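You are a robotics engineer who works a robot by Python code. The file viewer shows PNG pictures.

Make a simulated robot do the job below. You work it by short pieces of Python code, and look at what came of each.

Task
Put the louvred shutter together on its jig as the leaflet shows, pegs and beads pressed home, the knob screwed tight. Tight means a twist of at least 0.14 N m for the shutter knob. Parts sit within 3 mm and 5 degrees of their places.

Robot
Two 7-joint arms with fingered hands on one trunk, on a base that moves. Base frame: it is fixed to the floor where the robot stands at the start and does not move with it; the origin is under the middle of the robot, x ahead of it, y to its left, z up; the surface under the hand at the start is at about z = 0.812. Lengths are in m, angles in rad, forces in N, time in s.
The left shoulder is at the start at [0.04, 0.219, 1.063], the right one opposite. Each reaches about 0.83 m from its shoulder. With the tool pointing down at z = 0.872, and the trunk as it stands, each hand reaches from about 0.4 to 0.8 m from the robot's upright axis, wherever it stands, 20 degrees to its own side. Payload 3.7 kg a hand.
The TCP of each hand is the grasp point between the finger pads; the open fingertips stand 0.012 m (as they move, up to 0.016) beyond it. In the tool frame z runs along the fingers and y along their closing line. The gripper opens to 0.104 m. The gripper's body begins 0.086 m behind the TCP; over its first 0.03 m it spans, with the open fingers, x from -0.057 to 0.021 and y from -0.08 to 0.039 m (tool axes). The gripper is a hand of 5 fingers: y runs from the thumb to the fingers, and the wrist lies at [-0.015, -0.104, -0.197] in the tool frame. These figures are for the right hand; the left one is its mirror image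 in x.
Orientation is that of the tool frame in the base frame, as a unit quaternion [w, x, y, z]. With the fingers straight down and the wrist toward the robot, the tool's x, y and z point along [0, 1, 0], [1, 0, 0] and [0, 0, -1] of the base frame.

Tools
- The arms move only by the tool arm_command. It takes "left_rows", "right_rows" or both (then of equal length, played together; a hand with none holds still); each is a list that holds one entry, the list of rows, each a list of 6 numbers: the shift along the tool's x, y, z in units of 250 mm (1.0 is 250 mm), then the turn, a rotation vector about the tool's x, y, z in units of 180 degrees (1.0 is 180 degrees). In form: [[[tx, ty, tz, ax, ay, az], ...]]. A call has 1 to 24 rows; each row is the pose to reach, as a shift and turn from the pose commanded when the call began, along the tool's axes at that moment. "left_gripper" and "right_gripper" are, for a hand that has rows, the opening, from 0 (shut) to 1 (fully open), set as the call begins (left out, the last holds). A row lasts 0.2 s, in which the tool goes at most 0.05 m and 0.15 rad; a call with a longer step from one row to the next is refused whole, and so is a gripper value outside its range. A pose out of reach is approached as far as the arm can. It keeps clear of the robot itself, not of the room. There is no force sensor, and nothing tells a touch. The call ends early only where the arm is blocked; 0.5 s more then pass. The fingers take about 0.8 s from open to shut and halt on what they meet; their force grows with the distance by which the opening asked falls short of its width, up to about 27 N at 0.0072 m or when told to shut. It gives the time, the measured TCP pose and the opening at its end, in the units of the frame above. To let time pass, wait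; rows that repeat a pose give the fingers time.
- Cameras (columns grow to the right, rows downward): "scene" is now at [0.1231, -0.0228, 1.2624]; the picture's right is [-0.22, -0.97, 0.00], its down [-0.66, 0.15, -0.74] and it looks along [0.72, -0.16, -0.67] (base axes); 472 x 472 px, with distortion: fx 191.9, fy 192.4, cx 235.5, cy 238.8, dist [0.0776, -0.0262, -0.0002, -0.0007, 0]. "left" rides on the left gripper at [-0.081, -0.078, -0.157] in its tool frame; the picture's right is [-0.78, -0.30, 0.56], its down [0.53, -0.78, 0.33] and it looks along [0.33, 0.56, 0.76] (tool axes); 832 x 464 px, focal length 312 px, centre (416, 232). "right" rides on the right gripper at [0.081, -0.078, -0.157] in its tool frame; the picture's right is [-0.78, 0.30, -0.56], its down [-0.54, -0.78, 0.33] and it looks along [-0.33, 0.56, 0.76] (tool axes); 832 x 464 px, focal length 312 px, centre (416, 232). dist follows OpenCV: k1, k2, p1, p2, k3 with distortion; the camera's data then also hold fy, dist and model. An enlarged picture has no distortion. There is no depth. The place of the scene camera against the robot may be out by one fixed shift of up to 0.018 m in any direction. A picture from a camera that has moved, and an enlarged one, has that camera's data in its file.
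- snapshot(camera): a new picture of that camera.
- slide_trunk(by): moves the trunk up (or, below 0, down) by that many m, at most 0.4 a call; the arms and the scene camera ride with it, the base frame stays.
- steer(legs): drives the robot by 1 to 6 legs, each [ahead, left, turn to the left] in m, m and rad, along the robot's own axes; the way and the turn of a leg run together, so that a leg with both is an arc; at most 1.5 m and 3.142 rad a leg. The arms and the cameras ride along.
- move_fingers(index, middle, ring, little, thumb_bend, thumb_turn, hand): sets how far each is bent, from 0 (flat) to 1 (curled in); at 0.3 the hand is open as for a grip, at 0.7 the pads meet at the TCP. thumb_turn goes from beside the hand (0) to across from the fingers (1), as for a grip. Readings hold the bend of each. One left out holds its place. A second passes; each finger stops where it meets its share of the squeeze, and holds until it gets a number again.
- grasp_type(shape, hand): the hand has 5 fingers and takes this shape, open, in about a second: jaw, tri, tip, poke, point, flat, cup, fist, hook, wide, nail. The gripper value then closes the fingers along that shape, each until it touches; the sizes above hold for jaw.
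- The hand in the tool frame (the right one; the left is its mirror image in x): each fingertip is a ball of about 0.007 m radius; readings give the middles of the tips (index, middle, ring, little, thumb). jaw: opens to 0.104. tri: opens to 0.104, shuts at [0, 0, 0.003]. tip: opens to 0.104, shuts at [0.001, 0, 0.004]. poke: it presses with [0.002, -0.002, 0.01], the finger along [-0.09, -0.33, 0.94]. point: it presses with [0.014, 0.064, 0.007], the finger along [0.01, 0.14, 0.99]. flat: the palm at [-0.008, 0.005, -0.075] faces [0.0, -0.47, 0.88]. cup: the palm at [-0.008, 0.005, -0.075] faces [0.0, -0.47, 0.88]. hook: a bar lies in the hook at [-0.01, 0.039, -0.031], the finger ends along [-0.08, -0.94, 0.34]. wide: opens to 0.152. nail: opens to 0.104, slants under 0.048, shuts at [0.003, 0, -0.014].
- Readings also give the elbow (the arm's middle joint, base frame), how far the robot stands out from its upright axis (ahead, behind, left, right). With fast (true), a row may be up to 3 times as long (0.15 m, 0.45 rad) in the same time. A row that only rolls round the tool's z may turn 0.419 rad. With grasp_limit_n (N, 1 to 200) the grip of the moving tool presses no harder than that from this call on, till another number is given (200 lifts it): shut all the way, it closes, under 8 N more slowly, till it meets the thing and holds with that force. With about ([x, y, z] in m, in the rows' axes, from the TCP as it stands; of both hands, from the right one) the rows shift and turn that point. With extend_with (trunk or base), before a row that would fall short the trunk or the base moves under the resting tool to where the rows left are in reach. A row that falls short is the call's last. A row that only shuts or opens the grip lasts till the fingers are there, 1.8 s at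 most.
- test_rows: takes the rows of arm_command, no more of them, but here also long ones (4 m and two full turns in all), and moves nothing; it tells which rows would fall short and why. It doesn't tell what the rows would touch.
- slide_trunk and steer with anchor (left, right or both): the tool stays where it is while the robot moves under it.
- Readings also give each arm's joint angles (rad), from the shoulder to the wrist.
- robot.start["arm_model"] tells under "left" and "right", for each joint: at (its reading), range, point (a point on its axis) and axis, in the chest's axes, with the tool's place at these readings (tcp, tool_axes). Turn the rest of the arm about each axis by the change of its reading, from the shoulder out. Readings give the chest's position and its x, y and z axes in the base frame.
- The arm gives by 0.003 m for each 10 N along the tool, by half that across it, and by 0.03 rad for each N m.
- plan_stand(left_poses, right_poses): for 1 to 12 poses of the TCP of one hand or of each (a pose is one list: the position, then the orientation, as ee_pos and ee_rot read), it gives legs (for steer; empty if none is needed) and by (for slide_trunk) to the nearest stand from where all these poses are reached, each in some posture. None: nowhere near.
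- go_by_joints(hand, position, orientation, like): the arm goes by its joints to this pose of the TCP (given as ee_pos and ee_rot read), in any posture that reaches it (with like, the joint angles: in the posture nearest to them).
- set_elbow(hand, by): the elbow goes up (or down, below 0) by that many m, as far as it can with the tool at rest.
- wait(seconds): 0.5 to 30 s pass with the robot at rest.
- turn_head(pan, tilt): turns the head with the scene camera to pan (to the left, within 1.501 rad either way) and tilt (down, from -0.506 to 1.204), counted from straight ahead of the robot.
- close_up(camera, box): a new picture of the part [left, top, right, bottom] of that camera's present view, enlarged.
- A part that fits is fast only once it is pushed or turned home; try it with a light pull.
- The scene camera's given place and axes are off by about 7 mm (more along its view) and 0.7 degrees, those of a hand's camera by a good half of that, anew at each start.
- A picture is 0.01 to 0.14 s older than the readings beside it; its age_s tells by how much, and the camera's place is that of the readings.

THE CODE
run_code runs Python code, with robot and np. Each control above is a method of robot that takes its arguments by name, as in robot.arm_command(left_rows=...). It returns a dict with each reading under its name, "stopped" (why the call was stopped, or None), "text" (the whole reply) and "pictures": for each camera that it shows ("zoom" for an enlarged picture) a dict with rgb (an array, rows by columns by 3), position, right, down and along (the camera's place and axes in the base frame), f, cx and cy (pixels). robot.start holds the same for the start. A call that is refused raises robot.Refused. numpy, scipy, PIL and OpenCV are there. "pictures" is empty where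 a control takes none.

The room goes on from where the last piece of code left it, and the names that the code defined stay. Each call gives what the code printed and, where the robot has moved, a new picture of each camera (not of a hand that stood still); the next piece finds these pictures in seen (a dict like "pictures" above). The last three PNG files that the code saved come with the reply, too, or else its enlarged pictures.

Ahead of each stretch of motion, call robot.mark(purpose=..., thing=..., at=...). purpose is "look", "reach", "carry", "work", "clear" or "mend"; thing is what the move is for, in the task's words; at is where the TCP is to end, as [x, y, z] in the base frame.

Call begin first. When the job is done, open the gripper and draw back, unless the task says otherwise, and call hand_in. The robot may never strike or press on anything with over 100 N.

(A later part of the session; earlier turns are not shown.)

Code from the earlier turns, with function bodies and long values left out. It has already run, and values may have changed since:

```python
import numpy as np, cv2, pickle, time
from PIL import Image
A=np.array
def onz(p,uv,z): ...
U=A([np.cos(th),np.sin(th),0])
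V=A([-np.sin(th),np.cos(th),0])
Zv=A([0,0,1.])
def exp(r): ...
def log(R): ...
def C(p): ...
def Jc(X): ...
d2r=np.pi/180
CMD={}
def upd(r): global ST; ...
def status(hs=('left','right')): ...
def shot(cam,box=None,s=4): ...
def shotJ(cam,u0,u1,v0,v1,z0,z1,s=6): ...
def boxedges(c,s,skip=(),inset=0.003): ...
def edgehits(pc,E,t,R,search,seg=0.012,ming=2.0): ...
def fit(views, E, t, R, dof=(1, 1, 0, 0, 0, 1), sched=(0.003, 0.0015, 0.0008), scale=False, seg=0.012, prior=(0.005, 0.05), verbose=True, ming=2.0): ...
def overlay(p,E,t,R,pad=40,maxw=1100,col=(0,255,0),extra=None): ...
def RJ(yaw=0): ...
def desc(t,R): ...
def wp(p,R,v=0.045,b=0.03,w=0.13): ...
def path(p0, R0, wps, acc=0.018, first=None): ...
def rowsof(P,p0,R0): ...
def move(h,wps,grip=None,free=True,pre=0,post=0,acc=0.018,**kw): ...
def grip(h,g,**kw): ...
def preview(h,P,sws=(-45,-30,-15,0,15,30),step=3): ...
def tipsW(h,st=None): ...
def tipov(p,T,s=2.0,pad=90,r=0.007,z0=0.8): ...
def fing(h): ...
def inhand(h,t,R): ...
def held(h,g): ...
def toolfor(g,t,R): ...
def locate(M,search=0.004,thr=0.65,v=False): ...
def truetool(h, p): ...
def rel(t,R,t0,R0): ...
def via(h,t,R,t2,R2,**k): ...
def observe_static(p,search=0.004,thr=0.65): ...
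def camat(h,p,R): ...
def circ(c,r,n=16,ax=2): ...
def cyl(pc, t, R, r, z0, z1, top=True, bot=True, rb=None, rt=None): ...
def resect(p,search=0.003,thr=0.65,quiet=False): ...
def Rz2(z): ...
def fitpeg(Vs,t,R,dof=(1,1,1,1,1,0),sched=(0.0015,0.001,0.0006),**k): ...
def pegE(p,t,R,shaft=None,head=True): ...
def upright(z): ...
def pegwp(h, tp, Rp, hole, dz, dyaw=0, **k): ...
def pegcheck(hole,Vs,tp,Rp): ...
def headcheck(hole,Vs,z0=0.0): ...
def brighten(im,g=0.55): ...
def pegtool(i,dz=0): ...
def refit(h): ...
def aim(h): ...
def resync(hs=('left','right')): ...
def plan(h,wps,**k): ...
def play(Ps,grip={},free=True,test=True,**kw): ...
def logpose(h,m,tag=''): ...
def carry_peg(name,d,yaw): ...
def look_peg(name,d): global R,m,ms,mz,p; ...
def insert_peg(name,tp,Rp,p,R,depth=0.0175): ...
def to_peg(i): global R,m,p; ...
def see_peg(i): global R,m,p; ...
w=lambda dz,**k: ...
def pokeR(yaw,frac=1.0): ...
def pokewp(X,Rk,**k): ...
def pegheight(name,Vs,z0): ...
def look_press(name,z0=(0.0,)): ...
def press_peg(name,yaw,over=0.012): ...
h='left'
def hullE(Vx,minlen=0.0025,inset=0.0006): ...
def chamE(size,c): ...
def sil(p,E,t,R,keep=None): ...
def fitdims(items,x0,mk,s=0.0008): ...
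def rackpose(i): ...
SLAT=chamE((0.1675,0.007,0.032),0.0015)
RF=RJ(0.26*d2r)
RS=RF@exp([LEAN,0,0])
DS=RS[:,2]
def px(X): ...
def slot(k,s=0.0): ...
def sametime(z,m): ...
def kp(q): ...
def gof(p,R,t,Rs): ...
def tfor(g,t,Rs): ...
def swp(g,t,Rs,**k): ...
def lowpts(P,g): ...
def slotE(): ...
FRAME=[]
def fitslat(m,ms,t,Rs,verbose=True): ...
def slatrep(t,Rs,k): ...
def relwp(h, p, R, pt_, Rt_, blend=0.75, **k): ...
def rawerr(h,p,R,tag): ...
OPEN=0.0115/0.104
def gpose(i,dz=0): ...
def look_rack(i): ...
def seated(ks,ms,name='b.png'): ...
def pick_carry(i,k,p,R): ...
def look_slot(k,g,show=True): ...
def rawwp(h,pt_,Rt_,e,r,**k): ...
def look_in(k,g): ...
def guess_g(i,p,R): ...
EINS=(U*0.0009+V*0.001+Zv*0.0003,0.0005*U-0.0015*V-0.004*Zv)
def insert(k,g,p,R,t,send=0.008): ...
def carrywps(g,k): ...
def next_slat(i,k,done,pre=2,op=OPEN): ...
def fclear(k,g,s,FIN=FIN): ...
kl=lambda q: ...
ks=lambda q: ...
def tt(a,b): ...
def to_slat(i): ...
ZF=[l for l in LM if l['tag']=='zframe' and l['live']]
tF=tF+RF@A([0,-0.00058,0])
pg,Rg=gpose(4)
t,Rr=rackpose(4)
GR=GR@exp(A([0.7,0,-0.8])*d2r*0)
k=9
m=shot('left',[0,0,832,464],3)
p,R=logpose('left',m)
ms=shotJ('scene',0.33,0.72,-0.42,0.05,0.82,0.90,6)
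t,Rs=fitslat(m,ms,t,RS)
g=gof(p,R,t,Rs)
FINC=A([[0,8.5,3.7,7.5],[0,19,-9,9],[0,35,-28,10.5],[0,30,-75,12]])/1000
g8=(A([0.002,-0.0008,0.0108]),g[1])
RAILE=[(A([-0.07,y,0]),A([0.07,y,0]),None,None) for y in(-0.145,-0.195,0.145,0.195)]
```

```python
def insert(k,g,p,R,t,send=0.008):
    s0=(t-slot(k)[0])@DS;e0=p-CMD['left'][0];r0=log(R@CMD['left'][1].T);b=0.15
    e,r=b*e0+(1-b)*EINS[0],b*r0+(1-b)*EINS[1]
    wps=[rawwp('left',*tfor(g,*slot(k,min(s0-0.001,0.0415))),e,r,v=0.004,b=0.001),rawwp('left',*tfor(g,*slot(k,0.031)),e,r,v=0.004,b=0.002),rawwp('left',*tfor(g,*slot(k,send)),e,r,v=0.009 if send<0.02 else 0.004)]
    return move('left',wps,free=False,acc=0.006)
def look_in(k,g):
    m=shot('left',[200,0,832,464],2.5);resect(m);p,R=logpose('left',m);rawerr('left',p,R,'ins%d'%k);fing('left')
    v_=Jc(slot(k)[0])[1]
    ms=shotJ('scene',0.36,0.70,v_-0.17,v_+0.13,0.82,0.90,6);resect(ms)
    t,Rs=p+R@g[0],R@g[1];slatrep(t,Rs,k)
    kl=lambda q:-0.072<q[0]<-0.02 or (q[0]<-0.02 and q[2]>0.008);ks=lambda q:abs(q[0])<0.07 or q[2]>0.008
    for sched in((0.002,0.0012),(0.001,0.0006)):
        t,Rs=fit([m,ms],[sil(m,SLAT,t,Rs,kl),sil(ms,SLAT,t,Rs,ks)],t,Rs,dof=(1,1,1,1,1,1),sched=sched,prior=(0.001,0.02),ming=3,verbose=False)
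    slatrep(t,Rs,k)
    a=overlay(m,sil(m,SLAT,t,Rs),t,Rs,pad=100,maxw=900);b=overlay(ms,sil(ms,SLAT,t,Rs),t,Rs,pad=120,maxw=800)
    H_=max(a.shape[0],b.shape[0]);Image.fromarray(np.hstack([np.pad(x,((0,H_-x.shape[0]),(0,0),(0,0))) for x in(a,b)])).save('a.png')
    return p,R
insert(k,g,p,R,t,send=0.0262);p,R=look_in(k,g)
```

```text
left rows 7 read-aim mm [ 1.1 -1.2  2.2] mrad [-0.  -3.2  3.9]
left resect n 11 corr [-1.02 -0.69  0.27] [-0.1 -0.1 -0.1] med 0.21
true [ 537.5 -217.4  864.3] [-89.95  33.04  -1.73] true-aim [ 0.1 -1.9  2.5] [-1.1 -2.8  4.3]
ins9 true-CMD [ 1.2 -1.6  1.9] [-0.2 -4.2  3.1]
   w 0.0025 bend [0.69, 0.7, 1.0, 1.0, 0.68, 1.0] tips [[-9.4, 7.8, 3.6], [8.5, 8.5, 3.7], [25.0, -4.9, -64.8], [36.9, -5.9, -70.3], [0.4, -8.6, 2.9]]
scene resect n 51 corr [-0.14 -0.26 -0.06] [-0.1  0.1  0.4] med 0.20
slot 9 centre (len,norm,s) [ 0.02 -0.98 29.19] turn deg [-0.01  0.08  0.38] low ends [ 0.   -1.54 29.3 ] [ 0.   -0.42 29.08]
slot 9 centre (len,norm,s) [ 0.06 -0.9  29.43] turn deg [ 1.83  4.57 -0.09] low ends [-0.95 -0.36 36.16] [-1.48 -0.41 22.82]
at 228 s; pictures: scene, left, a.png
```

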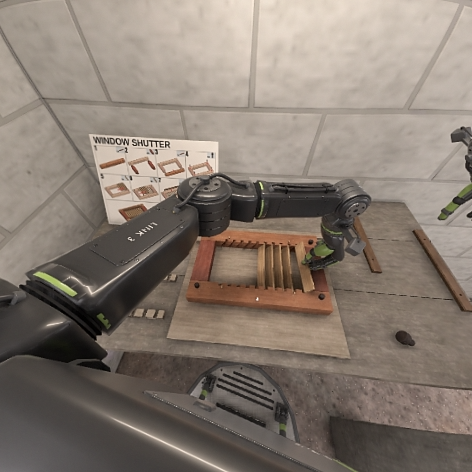

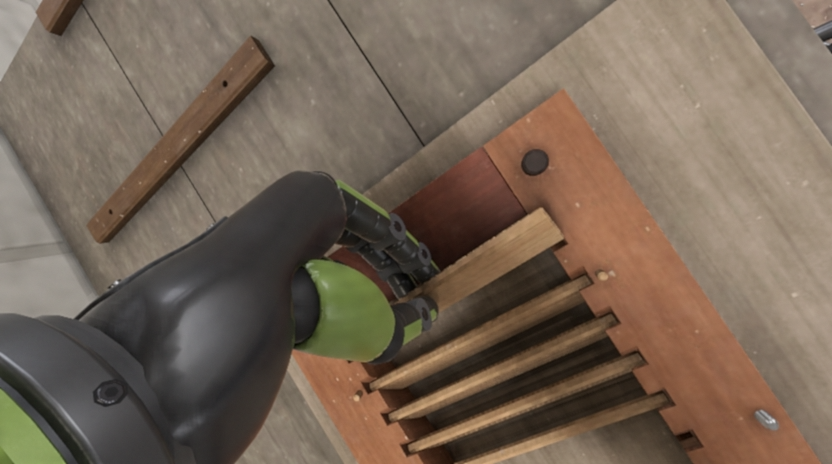

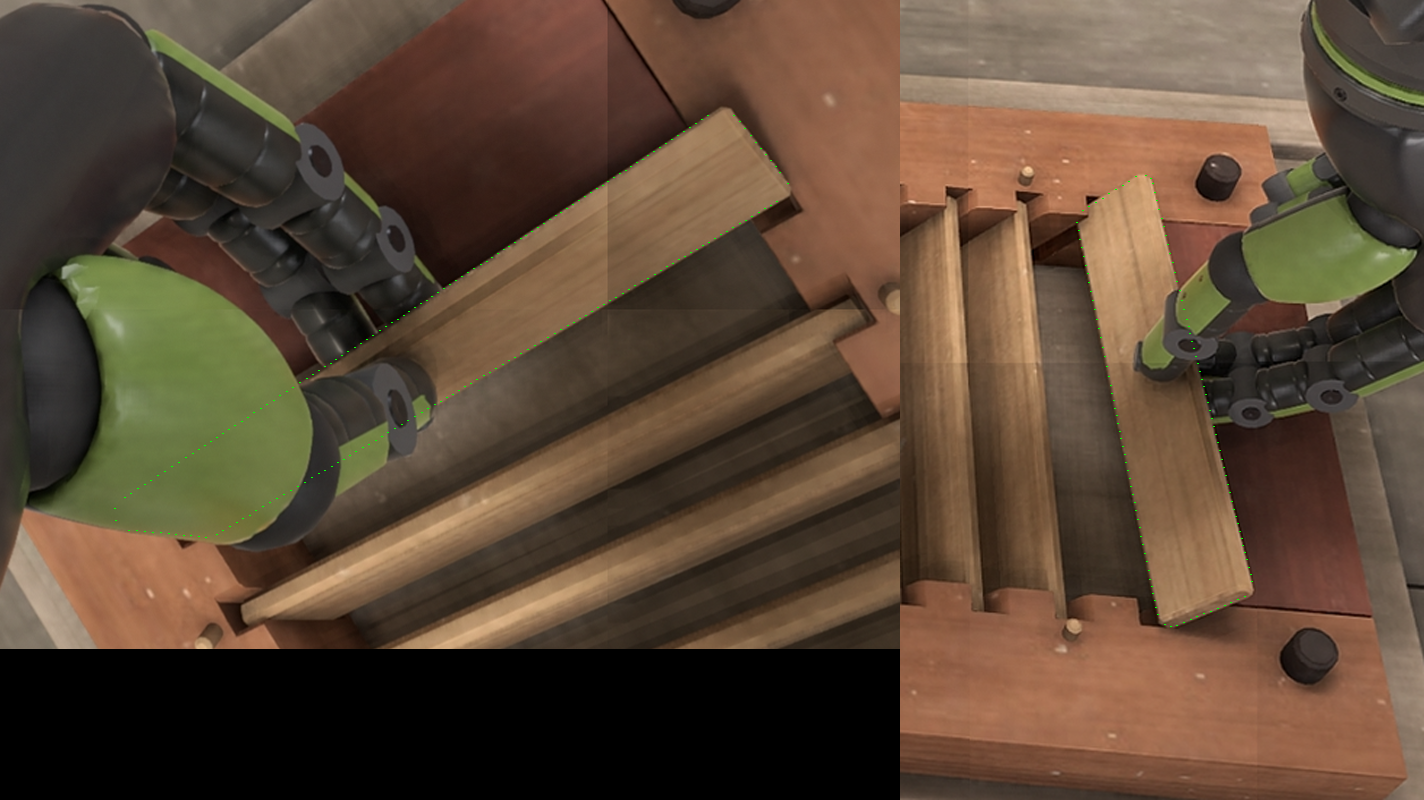

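```python
robot.mark(purpose='mend',thing='slat',at=[float(x) for x in aim(h)[0]])
pa,Ra=aim(h)
move(h,[wp(pa+RF[:,0]*0.002+DS*0.0015,Ra,v=0.0015)],free=False)
def look_in(k,g,t=None,Rs=None):
    m=shot('left',[200,0,832,464],2.5);resect(m);p,R=logpose('left',m);rawerr('left',p,R,'ins%d'%k);fing('left')
    v_=Jc(slot(k)[0])[1]
    ms=shotJ('scene',0.36,0.70,v_-0.17,v_+0.13,0.82,0.90,6);resect(ms)
    t,Rs=p+R@g[0],R@g[1];slatrep(t,Rs,k)
    kl=lambda q:-0.072<q[0]<-0.02 or (q[0]<-0.02 and q[2]>0.008);ks=lambda q:abs(q[0])<0.07 or q[2]>0.008
    for sched in((0.003,0.002),(0.002,0.0012),(0.001,0.0006)):
        t,Rs=fit([m,ms],[sil(m,SLAT,t,Rs,kl),sil(ms,SLAT,t,Rs,ks)],t,Rs,dof=(1,1,1,1,1,1),sched=sched,prior=(0.001,0.02),ming=3,verbose=False)
    slatrep(t,Rs,k)
    a=overlay(m,sil(m,SLAT,t,Rs),t,Rs,pad=100,maxw=900);b=overlay(ms,sil(ms,SLAT,t,Rs),t,Rs,pad=120,maxw=800)
    H_=max(a.shape[0],b.shape[0]);Image.fromarray(np.hstack([np.pad(x,((0,H_-x.shape[0]),(0,0),(0,0))) for x in(a,b)])).save('a.png')
    return gof(p,R,t,Rs),p,R,t
g0=g;g,p,R,t=look_in(k,(g0[0],g0[1]@exp([0.02,3.5*d2r,0])))
```

```text
left rows 2 read-aim mm [-0.4 -0.1  0.9] mrad [ 2.3 -1.   4.3]
left resect n 11 corr [-0.33  1.86  0.29] [ 1.9  0.4 -1. ] med 0.24
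true [ 538.7 -214.6  864.2] [-90.    33.12  -1.79] true-aim [-0.8  1.8  1.2] [ 0.3 -1.9  4. ]
ins9 true-CMD [0.4 2.1 0.6] [ 1.2 -3.3  2.8]
   w 0.0025 bend [0.69, 0.7, 1.0, 1.0, 0.69, 1.0] tips [[-9.4, 7.8, 3.6], [8.5, 8.5, 3.7], [25.0, -4.9, -64.8], [36.9, -5.9, -70.3], [0.4, -8.6, 2.9]]
scene resect n 51 corr [-0.07 -0.18 -0.03] [-0.2  0.2  0.4] med 0.19
slot 9 centre (len,norm,s) [ 1.18  1.32 27.49] turn deg [1.21 3.61 0.35] low ends [ 0.33  1.09 32.8 ] [-0.    2.22 22.25]
slot 9 centre (len,norm,s) [ 1.11 -1.16 28.6 ] turn deg [ 0.9   5.   -0.32] low ends [ 0.04 -0.49 35.97] [-0.6  -1.32 21.36]
at 229 s; pictures: scene, a.png
```

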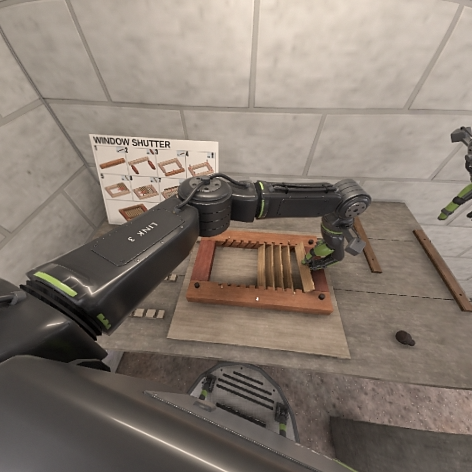

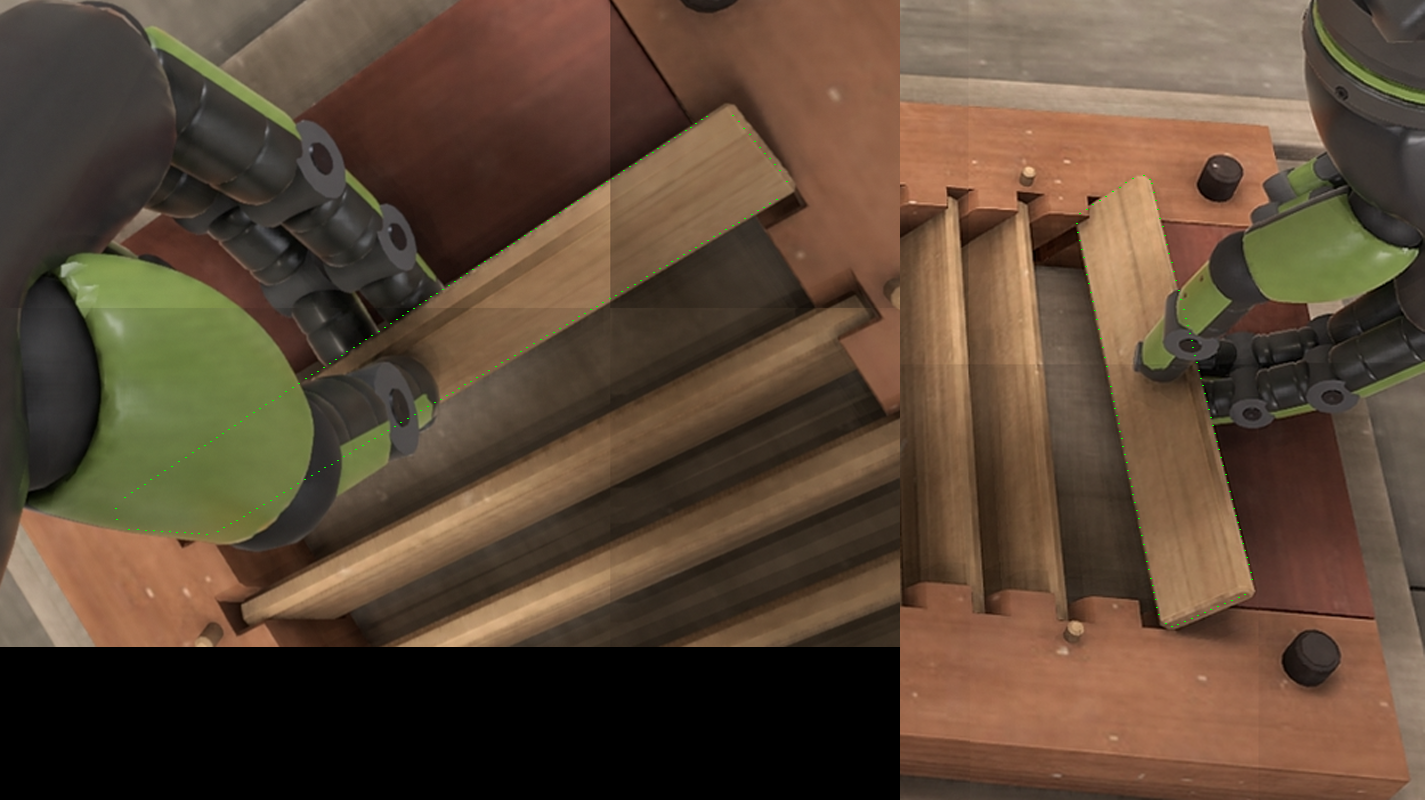

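```python
def measure(k,t,Rs,low=0.008):
    m=shot('left',[0,0,832,464],3);resect(m);p,R=logpose('left',m);rawerr('left',p,R,'ins%d'%k)
    ms=shotJ('scene',0.33,0.72,-0.42,0.05,0.82,0.90,6);resect(ms)
    for v_ in(m,ms):
        a,b=fit([v_],FRAME,tF,RF,dof=(1,1,0,0,0,1),sched=(0.0012,0.0006),verbose=False);print('frame',np.round(RF.T@(a-tF)*1000,2),np.round(log(RF.T@b)*1000,1))
    kl=lambda q:-0.072<q[0]<-0.02 or (q[0]<-0.02 and q[2]>low);ks=lambda q:abs(q[0])<0.07 or q[2]>0.004 or (q[0]<0 and q[2]>low)
    for sched in((0.003,0.002),(0.002,0.0012),(0.001,0.0006)):
        t,Rs=fit([m,ms],[sil(m,SLAT,t,Rs,kl),sil(ms,SLAT,t,Rs,ks)],t,Rs,dof=(1,1,1,1,1,1),sched=sched,prior=(0.001,0.02),ming=3,verbose=False)
    slatrep(t,Rs,k)
    X=slot(k)[0]-RF[:,0]*0.084+DS*0.03;j=Jc(X)
    z=sametime(shotJ('left',j[0]-0.015,j[0]+0.015,j[1]-0.02,j[1]+0.02,0.84,0.865,6),m)
    a=overlay(z,sil(z,SLAT,t,Rs),t,Rs,pad=1000,maxw=800);b=overlay(ms,sil(ms,SLAT,t,Rs),t,Rs,pad=60,maxw=1000)
    H_=max(a.shape[0],b.shape[0]);Image.fromarray(np.hstack([np.pad(x,((0,H_-x.shape[0]),(0,0),(0,0))) for x in(a,b)])).save('a.png')
    return gof(p,R,t,Rs),p,R,t,Rs
g,p,R,t,Rs=measure(k,t-U*0.001,R@g[1],low=-0.02)
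```

```text
left resect n 73 corr [-0.33  1.91  0.27] [ 1.7  0.6 -0.9] med 0.39
true [ 538.7 -214.5  864.2] [-90.    33.11  -1.81] true-aim [-0.8  1.8  1.2] [ 0.1 -1.7  4.1]
ins9 true-CMD [0.4 2.2 0.6] [ 1.  -3.1  2.9]
scene resect n 119 corr [-0.14 -0.38  0.  ] [ 0.3 -0.1  0.2] med 0.19
frame [ 0.04 -0.1   0.  ] [ 0.   0.  -0.5]
frame [-0.12  0.14  0.  ] [0.  0.  0.1]
slot 9 centre (len,norm,s) [-0.01 -0.77 28.99] turn deg [0.93 4.65 0.1 ] low ends [-1.03 -0.71 35.83] [-1.58 -0.32 22.26]
at 229 s; pictures: a.png
```

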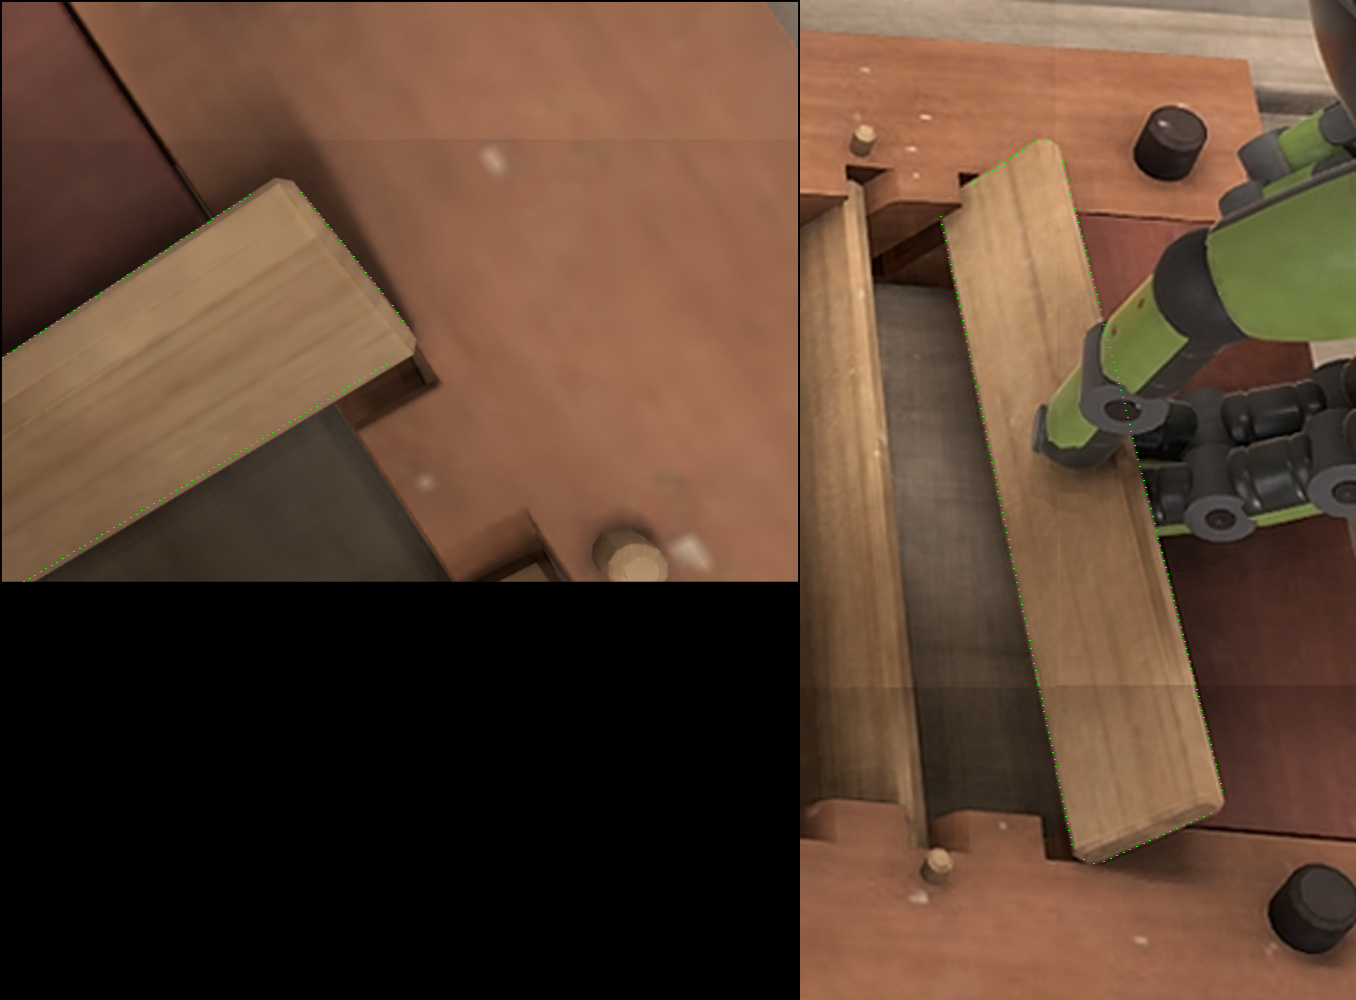

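```python
pa,Ra=aim(h)
Dr=exp(RS[:,1]*(-2.8*d2r))
pn=t+Dr@(pa-t)+RF[:,0]*0.0022-DS*0.001
print(np.round(Jc(pn-pa)*1000,1))
move(h,[wp(pa+RF[:,0]*0.0025,Ra,v=0.002,b=0.001,w=0.02),wp(pn,Dr@Ra,v=0.002,w=0.02)],free=False)
g,p,R,t,Rs=measure(k,t+U*0.0008-DS*0.001,exp(RS[:,1]*(-3*d2r))@Rs)
```

```text
[ 1.6  0.5 -0.7]
left rows 56 read-aim mm [-0.   0.1  0.2] mrad [ 4.1  1.2 -1.9]
left resect n 59 corr [-1.53 -0.91 -0.68] [-0.5  4.   2.3] med 0.47
true [ 539.5 -216.7  861.8] [-90.33  33.19   0.57] true-aim [-1.6 -0.9 -0.4] [1.1 3.6 3.7]
ins9 true-CMD [-0.4 -0.5 -1. ] [2.  2.2 2.5]
scene resect n 118 corr [-0.13 -0.43  0.05] [ 0.3 -0.1  0.2] med 0.20
frame [-0.04 -0.16  0.  ] [ 0.   0.  -0.2]
frame [-0.12  0.08  0.  ] [0.  0.  0.2]
slot 9 centre (len,norm,s) [ 1.24 -0.8  27.04] turn deg [0.43 3.78 0.18] low ends [ 0.36 -0.96 32.59] [-0.   -0.4  21.55]
at 240 s; pictures: scene, a.png
```

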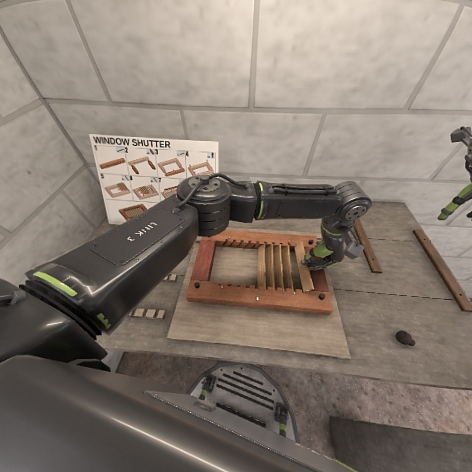

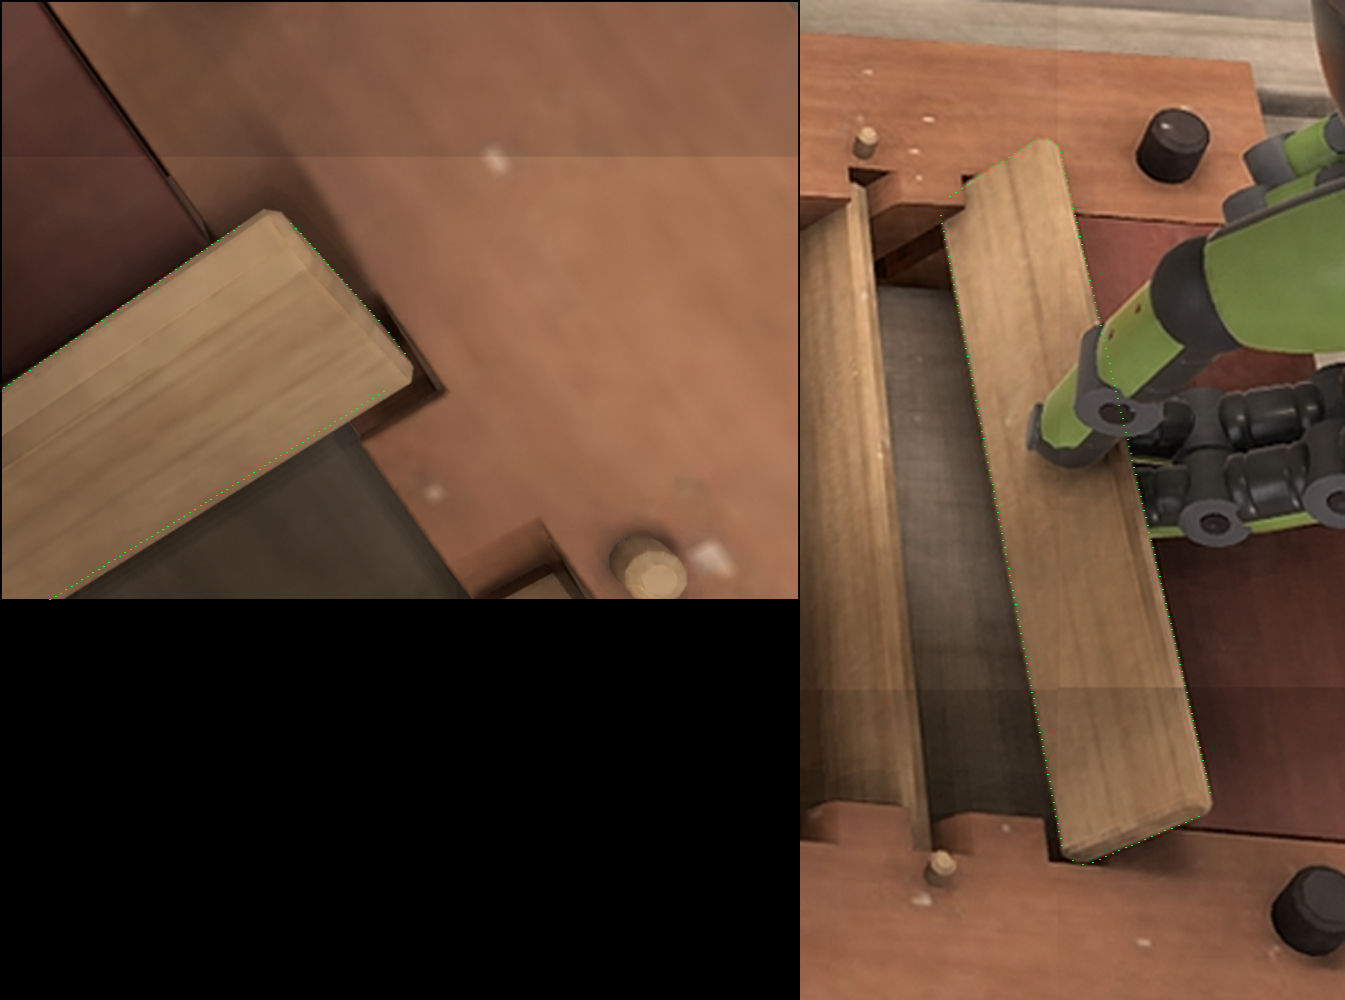

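```python
robot.mark(purpose='clear',thing='slat',at=[float(x) for x in aim(h)[0]+Zv*0.012-V*0.014])
upd(robot.move_fingers(thumb_bend=0.645,hand='left'));fing(h)
ms=shotJ('scene',0.42,0.66,-0.30,-0.08,0.82,0.90,6);resect(ms)
m=shot('left',[300,0,760,464],2.5);resect(m)
t_,R_=slot(9,-0.0015)
Image.fromarray(overlay(m,sil(m,SLAT,t_,R_),t_,R_,pad=200)).save('a.png');Image.fromarray(overlay(ms,sil(ms,SLAT,t_,R_),t_,R_,pad=200)).save('b.png')
```

```text
w 0.0112 bend [0.69, 0.69, 1.0, 1.0, 0.63, 1.0] tips [[-9.6, 6.7, 4.2], [8.7, 8.2, 3.7], [25.0, -4.9, -64.8], [36.1, -5.9, -70.1], [0.3, -16.1, 3.2]]
scene resect n 5 corr [-0.05 -0.05 -0.05] [ 0.1  0.1 -0.3] med 0.37
resect: only 2
at 241 s; pictures: scene, left, a.png, b.png
```

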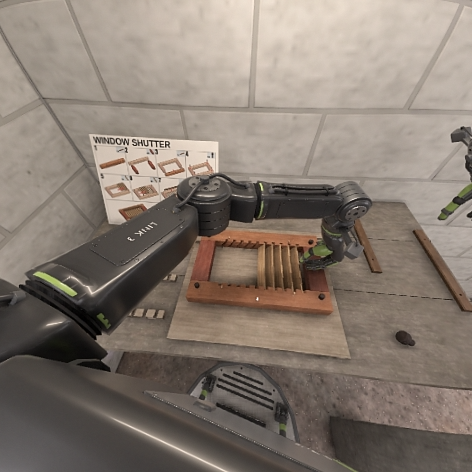

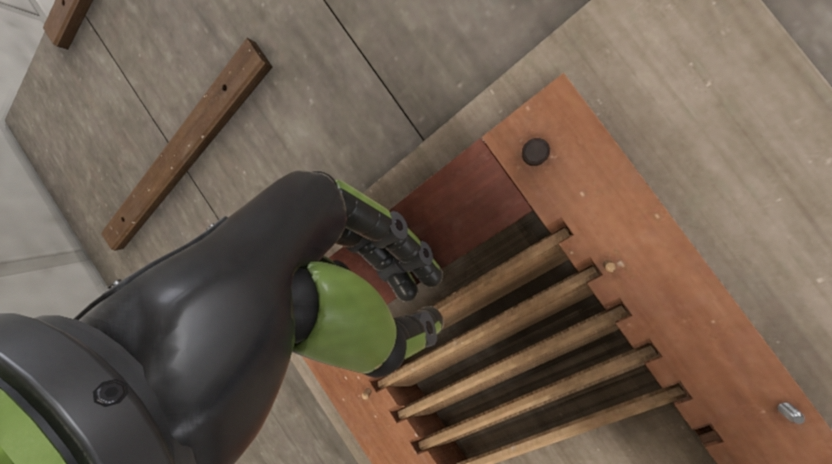

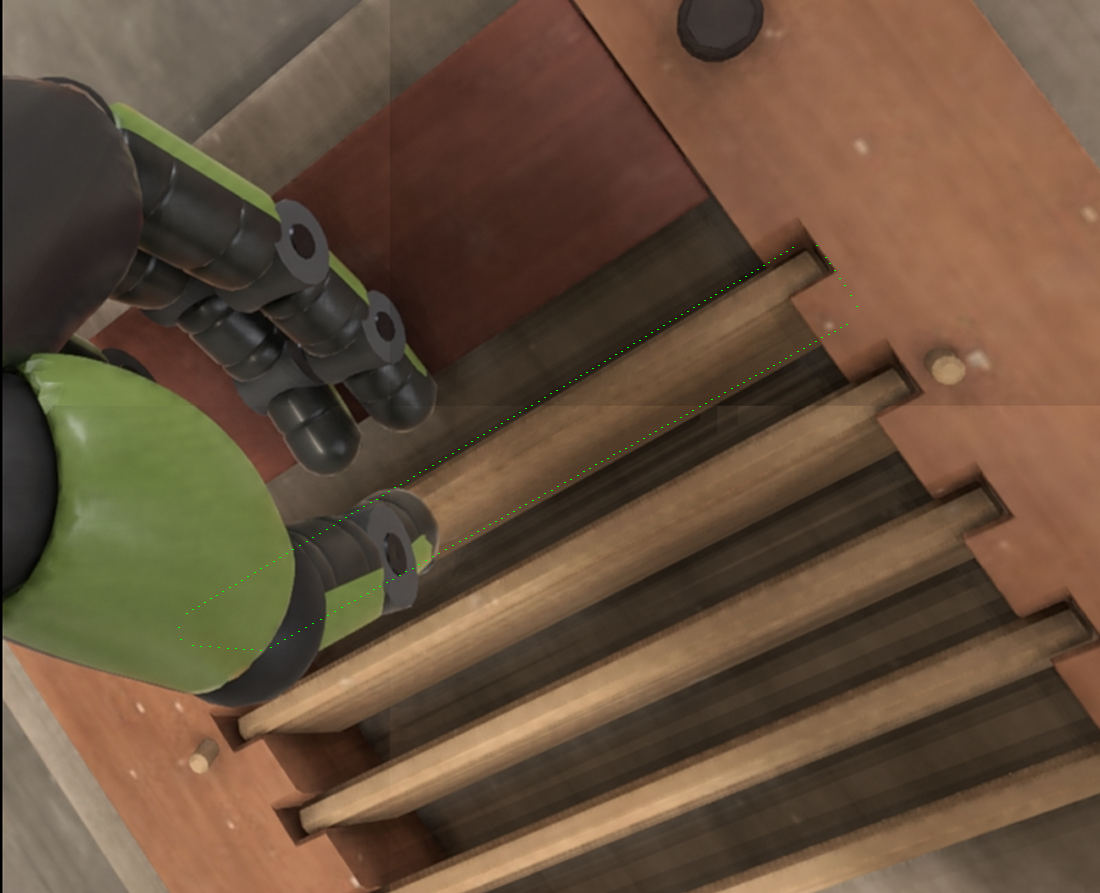

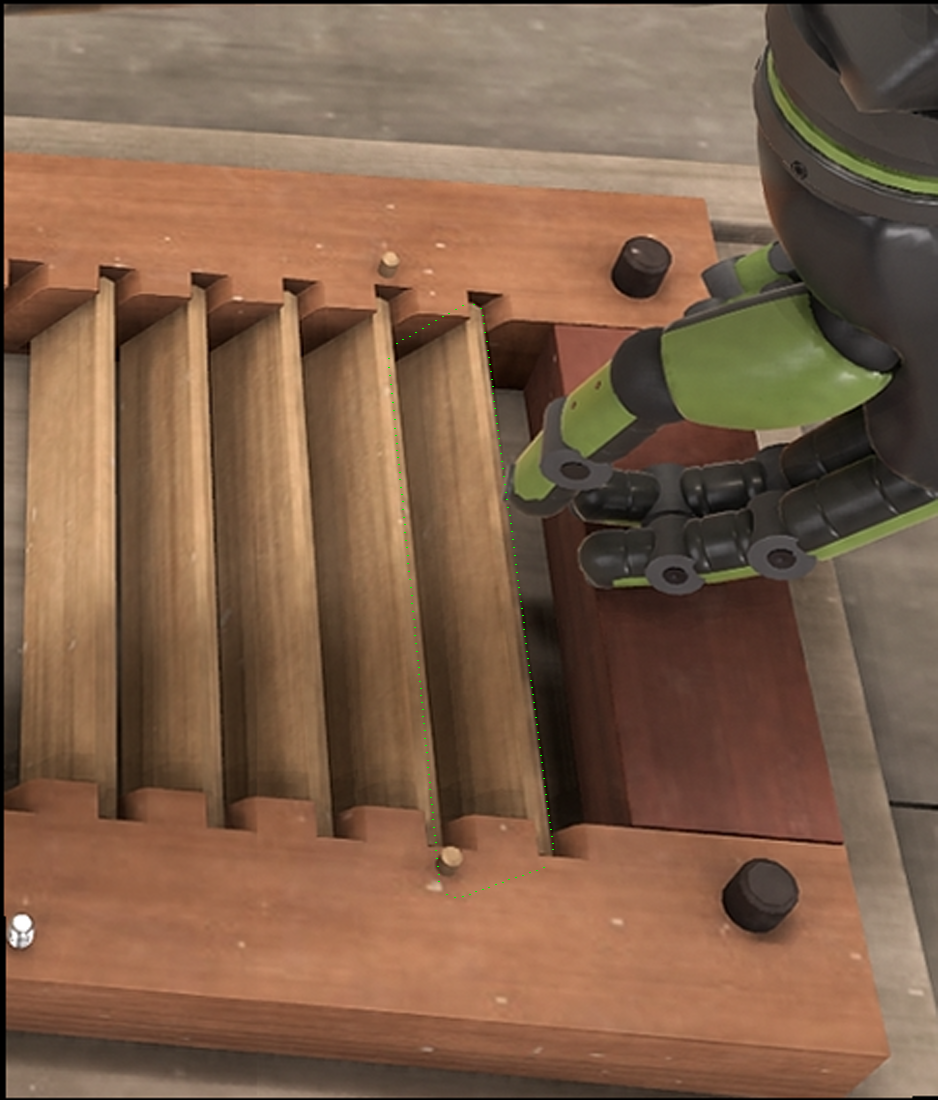

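```python
def slotp(k,s,ln=0.0,pit=0.0,n=0.0):
    t0,R0=slot(k,s);low=t0-DS*0.016+R0[:,0]*ln+R0[:,1]*n;Rn=R0@exp([0,pit*d2r,0]);return low+Rn[:,2]*0.016,Rn
slatrep(*slotp(0,0.04,-0.001,2.5),0)
i=5
robot.mark(purpose='reach',thing='slat',at=[float(x) for x in gpose(i)[0]])
pa,Ra=aim(h)
move(h,[wp(pa+Zv*0.022+V*0.004,Ra,v=0.02)],free=False)
def to_slat2(i):
    pa,Ra=aim('left');pg,Rg=gpose(i)
    return [wp(A([pg[0],pg[1],0.888]),Rg,b=0.026),wp(pg+[0,0,0.021],Rg,v=0.018)]
wps=to_slat2(i);P=plan(h,wps);preview(h,P,step=4)
move(h,wps,grip=OPEN,free=False);fing(h);status(['left'])
def look_rack(i):
    m=shot('left',[150,0,832,464],2.5);resect(m);p,R=logpose('left',m);rawerr('left',p,R,'pick%d'%i)
    t,Rr=rackpose(i);print('slat in tool',np.round(R.T@(t+[0,0,0.016]-p)*1000,1))
    return m,p,R
m,p,R=look_rack(i)
ms=shotJ('scene',0.30,0.72,-0.36,0.16,0.80,0.85,6);resect(ms)
a,b=fit([ms],FRAME,tF,RF,dof=(1,1,0,0,0,1),sched=(0.0015,0.0006));print(np.round(RF.T@(a-tF)*1000,2),np.round(log(RF.T@b)*1000,1))
seated([5,6,7,8,9],ms)
t,Rr=rackpose(i);Image.fromarray(overlay(m,sil(m,SLAT,t,Rr),t,Rr,pad=250,extra=[(sil(m,SLAT,*rackpose(j)),*rackpose(j),(255,0,0)) for j in(6,7,8)])).save('a.png')
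```

```text
slot 0 centre (len,norm,s) [-0.3   0.   39.98] turn deg [0.  2.5 0. ] low ends [-0.92 -0.   43.65] [-1.08  0.   36.35]
left rows 2 read-aim mm [ 0.8 -0.9 -0.2] mrad [ 2.5 -2.8 -3.1]
[ 0.514 -0.088  0.886] [-90.  26.   1.] mg [0.15 0.33 0.53 0.73 0.67 0.43] pillar [0.54 0.54 0.54 0.54 0.54 0.54] wall 0.46
[0.479 0.082 0.887] [-90.  16.   0.] mg [0.19 0.33 0.33 0.33 0.33 0.1 ] pillar [0.68 0.68 0.68 0.68 0.68 0.68] wall 0.26
[0.443 0.252 0.888] [-90.   6.   0.] mg [0.12 0.35 0.39 0.24 0.39 0.39] pillar [0.68 0.68 0.68 0.68 0.68 0.68] wall 0.19
[0.423 0.351 0.855] [-90.  -0.  -0.] mg [0.03 0.24 0.38 0.3  0.56 0.48] pillar [0.68 0.68 0.68 0.68 0.68 0.68] wall 0.19
left rows 16 read-aim mm [-0.3 -4.7  0.1] mrad [-2.2  1.8  2.4]
   w 0.012 bend [0.66, 0.66, 0.95, 0.96, 0.65, 1.0] tips [[-9.1, 11.5, 4.5], [9.2, 13.5, 4.0], [25.0, -7.1, -55.0], [37.4, -8.4, -61.2], [0.3, -14.6, 3.7]]
t 246.3 base [ 0.0967 -0.0399] -0.206 chest z 1.1745
left [0.4243 0.3472 0.8551] [-89.61  -0.12  -0.1 ] w 0.012 q [ 1.206  1.854 -1.723  1.841  2.281 -1.051 -1.747] sw 24 elb [0.182 0.485 1.197] clr [0.682 0.18  0.223]
left resect n 48 corr [ 1.24  0.86 -0.63] [-0.1 -0.5  0.2] med 0.26
true [425.5 348.  854.5] [-89.63  -0.17  -0.12] true-aim [ 1.  -3.9 -0.5] [-3.   2.2  2.1]
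pick5 true-CMD [ 2.8 -3.4 -0.7] [-2.1  0.8  0.9]
slat in tool [-0.9 -3.9 16.5]
scene resect n 123 corr [ 0.05 -0.37  0.1 ] [0.3 0.2 0.3] med 0.19
fit n [140] inl 0.94 mad 0.083 sd [0.02 0.05 0.21] 
[-0.08  0.    0.  ] [0.  0.  0.1]
at 246 s; pictures: scene, left, b.png, a.png
```

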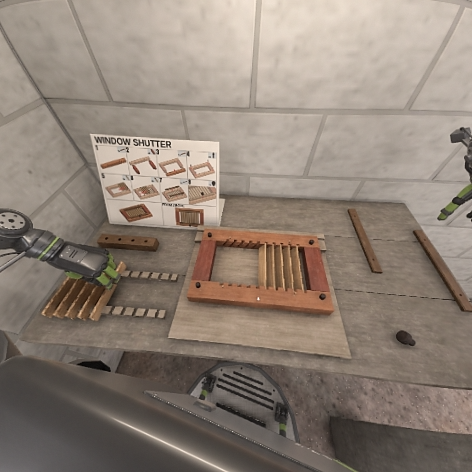

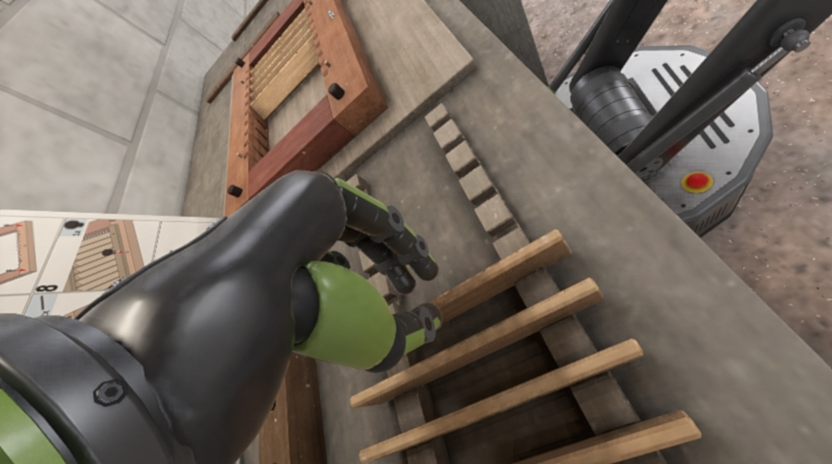

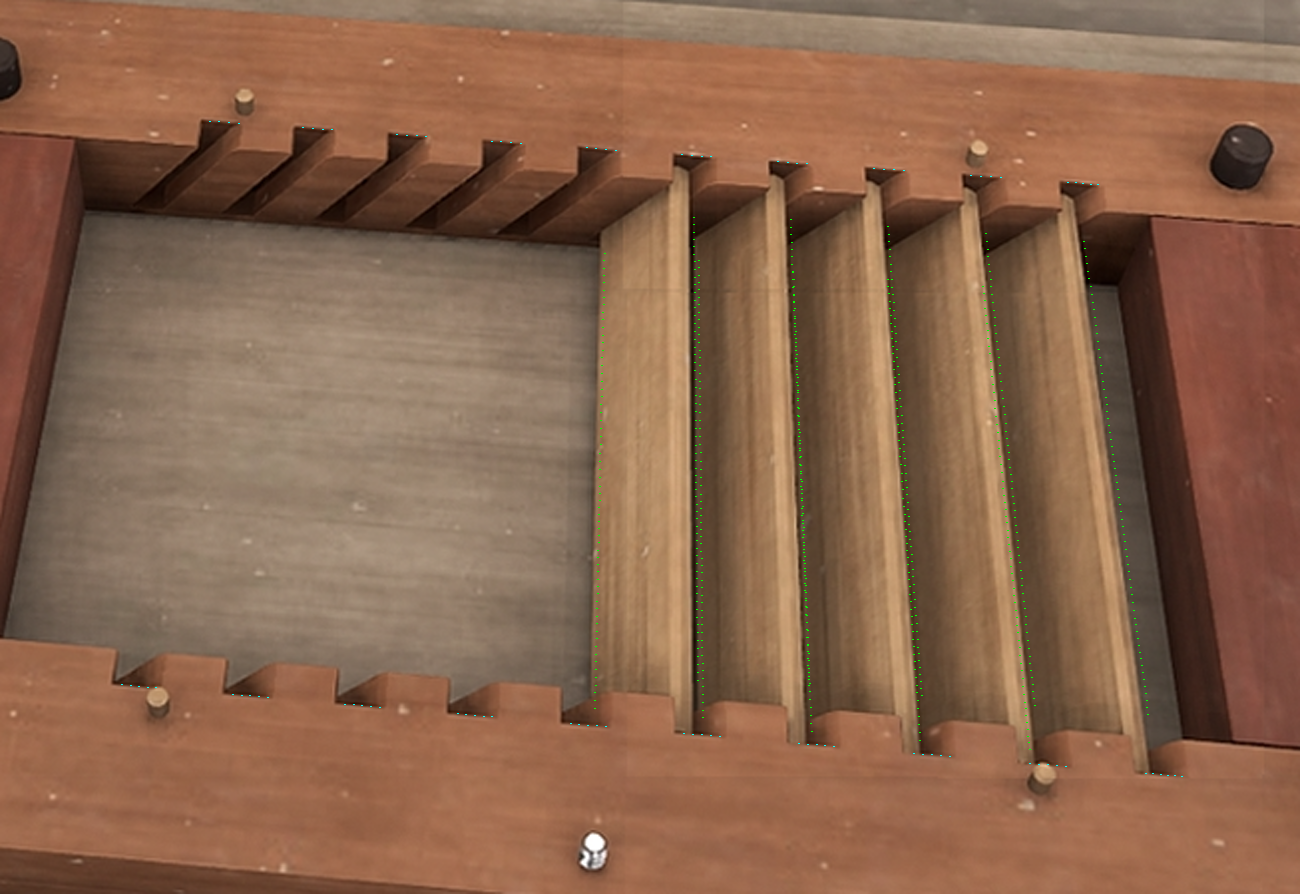

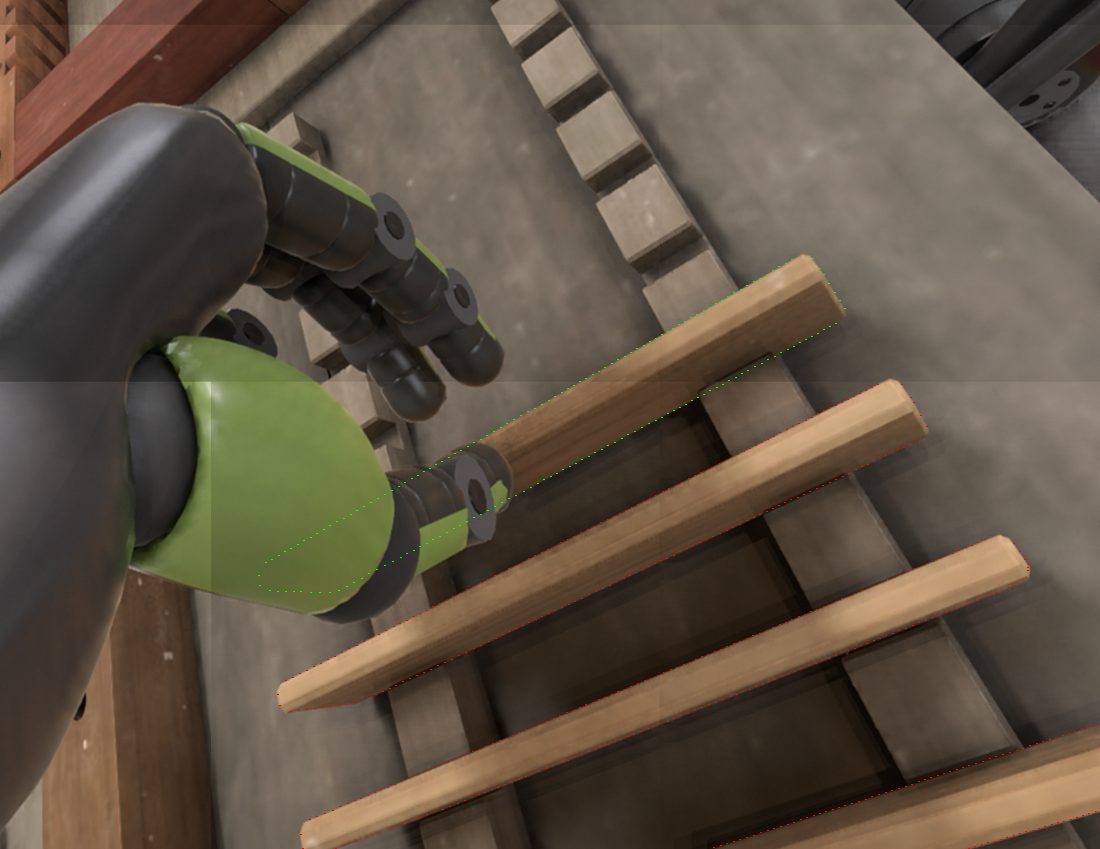

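```python
def carrywps(g,k):
    s=0.051 if k==0 else 0.049
    pa,Ra=aim('left');p1,R1_=tfor(g,*slotp(k,0.072,0,2.5));p2,R2_=tfor(g,*slotp(k,s,-0.0008,2.5))
    return [wp([pa[0],pa[1],0.908],Ra,b=0.04),wp(p1,R1_,b=0.02),wp(p2,R2_,v=0.016)]
def look_slot(k,g):
    m=shot('left',[0,0,832,464],3);resect(m);p,R=logpose('left',m);rawerr('left',p,R,'pre%d'%k)
    v_=Jc(slot(k)[0])[1]
    ms=shotJ('scene',0.33,0.72,-0.35,0.16,0.82,0.90,6);resect(ms)
    t,Rs=fitslat(m,ms,p+R@g[0],R@g[1]);slatrep(t,Rs,k);g2=gof(p,R,t,Rs)
    print('in hand',np.round(g2[0]*1000,2),'guess',np.round(g[0]*1000,2),np.round(log(g2[1]@exp([np.pi,0,0]))/d2r,2))
    a=overlay(m,sil(m,SLAT,t,Rs),t,Rs,pad=100,maxw=900);b=overlay(ms,sil(ms,SLAT,t,Rs),t,Rs,pad=120,maxw=800)
    H_=max(a.shape[0],b.shape[0]);Image.fromarray(np.hstack([np.pad(x,((0,H_-x.shape[0]),(0,0),(0,0))) for x in(a,b)])).save('a.png')
    globals().update(LASTV=(m,ms))
    return g2,p,R,t
def down_pick(i,k,p,dz=0.0005):
    pg,Rg=gpose(i,dz);e=p-aim('left')[0];e[2]=0
    move('left',[wp(pg+Zv*0.014-0.35*e,Rg,v=0.008,b=0.003),wp(pg-0.15*e,Rg,v=0.008)],free=False,acc=0.008)
    m,p,R=look_rack(i)
    t,Rr=rackpose(i);q=R.T@(t+[0,0,0.016]-p)*1000
    if not(abs(q[1])<2.7 and -6.8<q[2]<-1.3):
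        Image.fromarray(overlay(m,sil(m,SLAT,t,Rr),t,Rr,pad=150)).save('a.png');print('CHECK');return None,p,R,None
    g=pick_carry(i,k,p,R);return look_slot(k,g)
GR=exp(A([1.5,0.8,0.9])*d2r)@exp([np.pi,0,0]).T
k=0;g,p,R,t=down_pick(5,k,p)
```

```text
left rows 3 read-aim mm [ 1.1 -2.3  0.9] mrad [-2.2  1.8  2.4]
left resect n 17 corr [-0.88 -0.38  0.01] [ 0.2  1.3 -1.3] med 0.30
true [424.7 349.8 835.4] [-89.66  -0.18  -0.12] true-aim [ 0.3 -2.7  0.9] [-3.2  2.1  1.5]
pick5 true-CMD [ 2.2 -2.2  0.7] [-2.3  0.7  0.3]
slat in tool [-0.1 -2.1 -2.6]
left rows 1 read-aim mm [ 1.1 -1.8  0.7] mrad [-2.2  1.8  2.4]
   w 0.0053 bend [0.7, 0.7, 0.99, 1.0, 0.68, 1.0] tips [[-8.5, 7.8, 4.6], [9.0, 8.8, 2.6], [25.2, -7.1, -60.8], [35.4, -8.0, -66.0], [0.1, -8.0, 1.8]]
left rows 12 read-aim mm [-4.4 -1.2  1.2] mrad [ 1.3 -0.8  3.7]
left resect n 18 corr [-2.03  0.59  0.17] [ 0.5  1.9 -0.2] med 0.24
true [531.1   5.4 883.3] [-88.42  33.42  -2.55] true-aim [-6.5 -0.6  1.4] [-2.1 -1.4  1.7]
pre0 true-CMD [-5.1 -0.3  1. ] [-1.2 -2.8  0.5]
scene resect n 122 corr [-0.1  -0.21  0.03] [ 0.1 -0.   0. ] med 0.18
fit n [13, 27] inl 0.93 mad 0.080 sd [0.08 0.13 0.24 3.95 3.32 1.58] 
slot 0 centre (len,norm,s) [-3.9  -0.04 52.8 ] turn deg [0.17 2.64 0.36] low ends [-4.55 -0.52 56.68] [-4.73  0.53 48.95]
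in hand [ 2.05 -0.34 12.19] guess [-0.58 -0.7  12.7 ] [1.79 0.65 0.65]
at 252 s; pictures: scene, left, a.png
```

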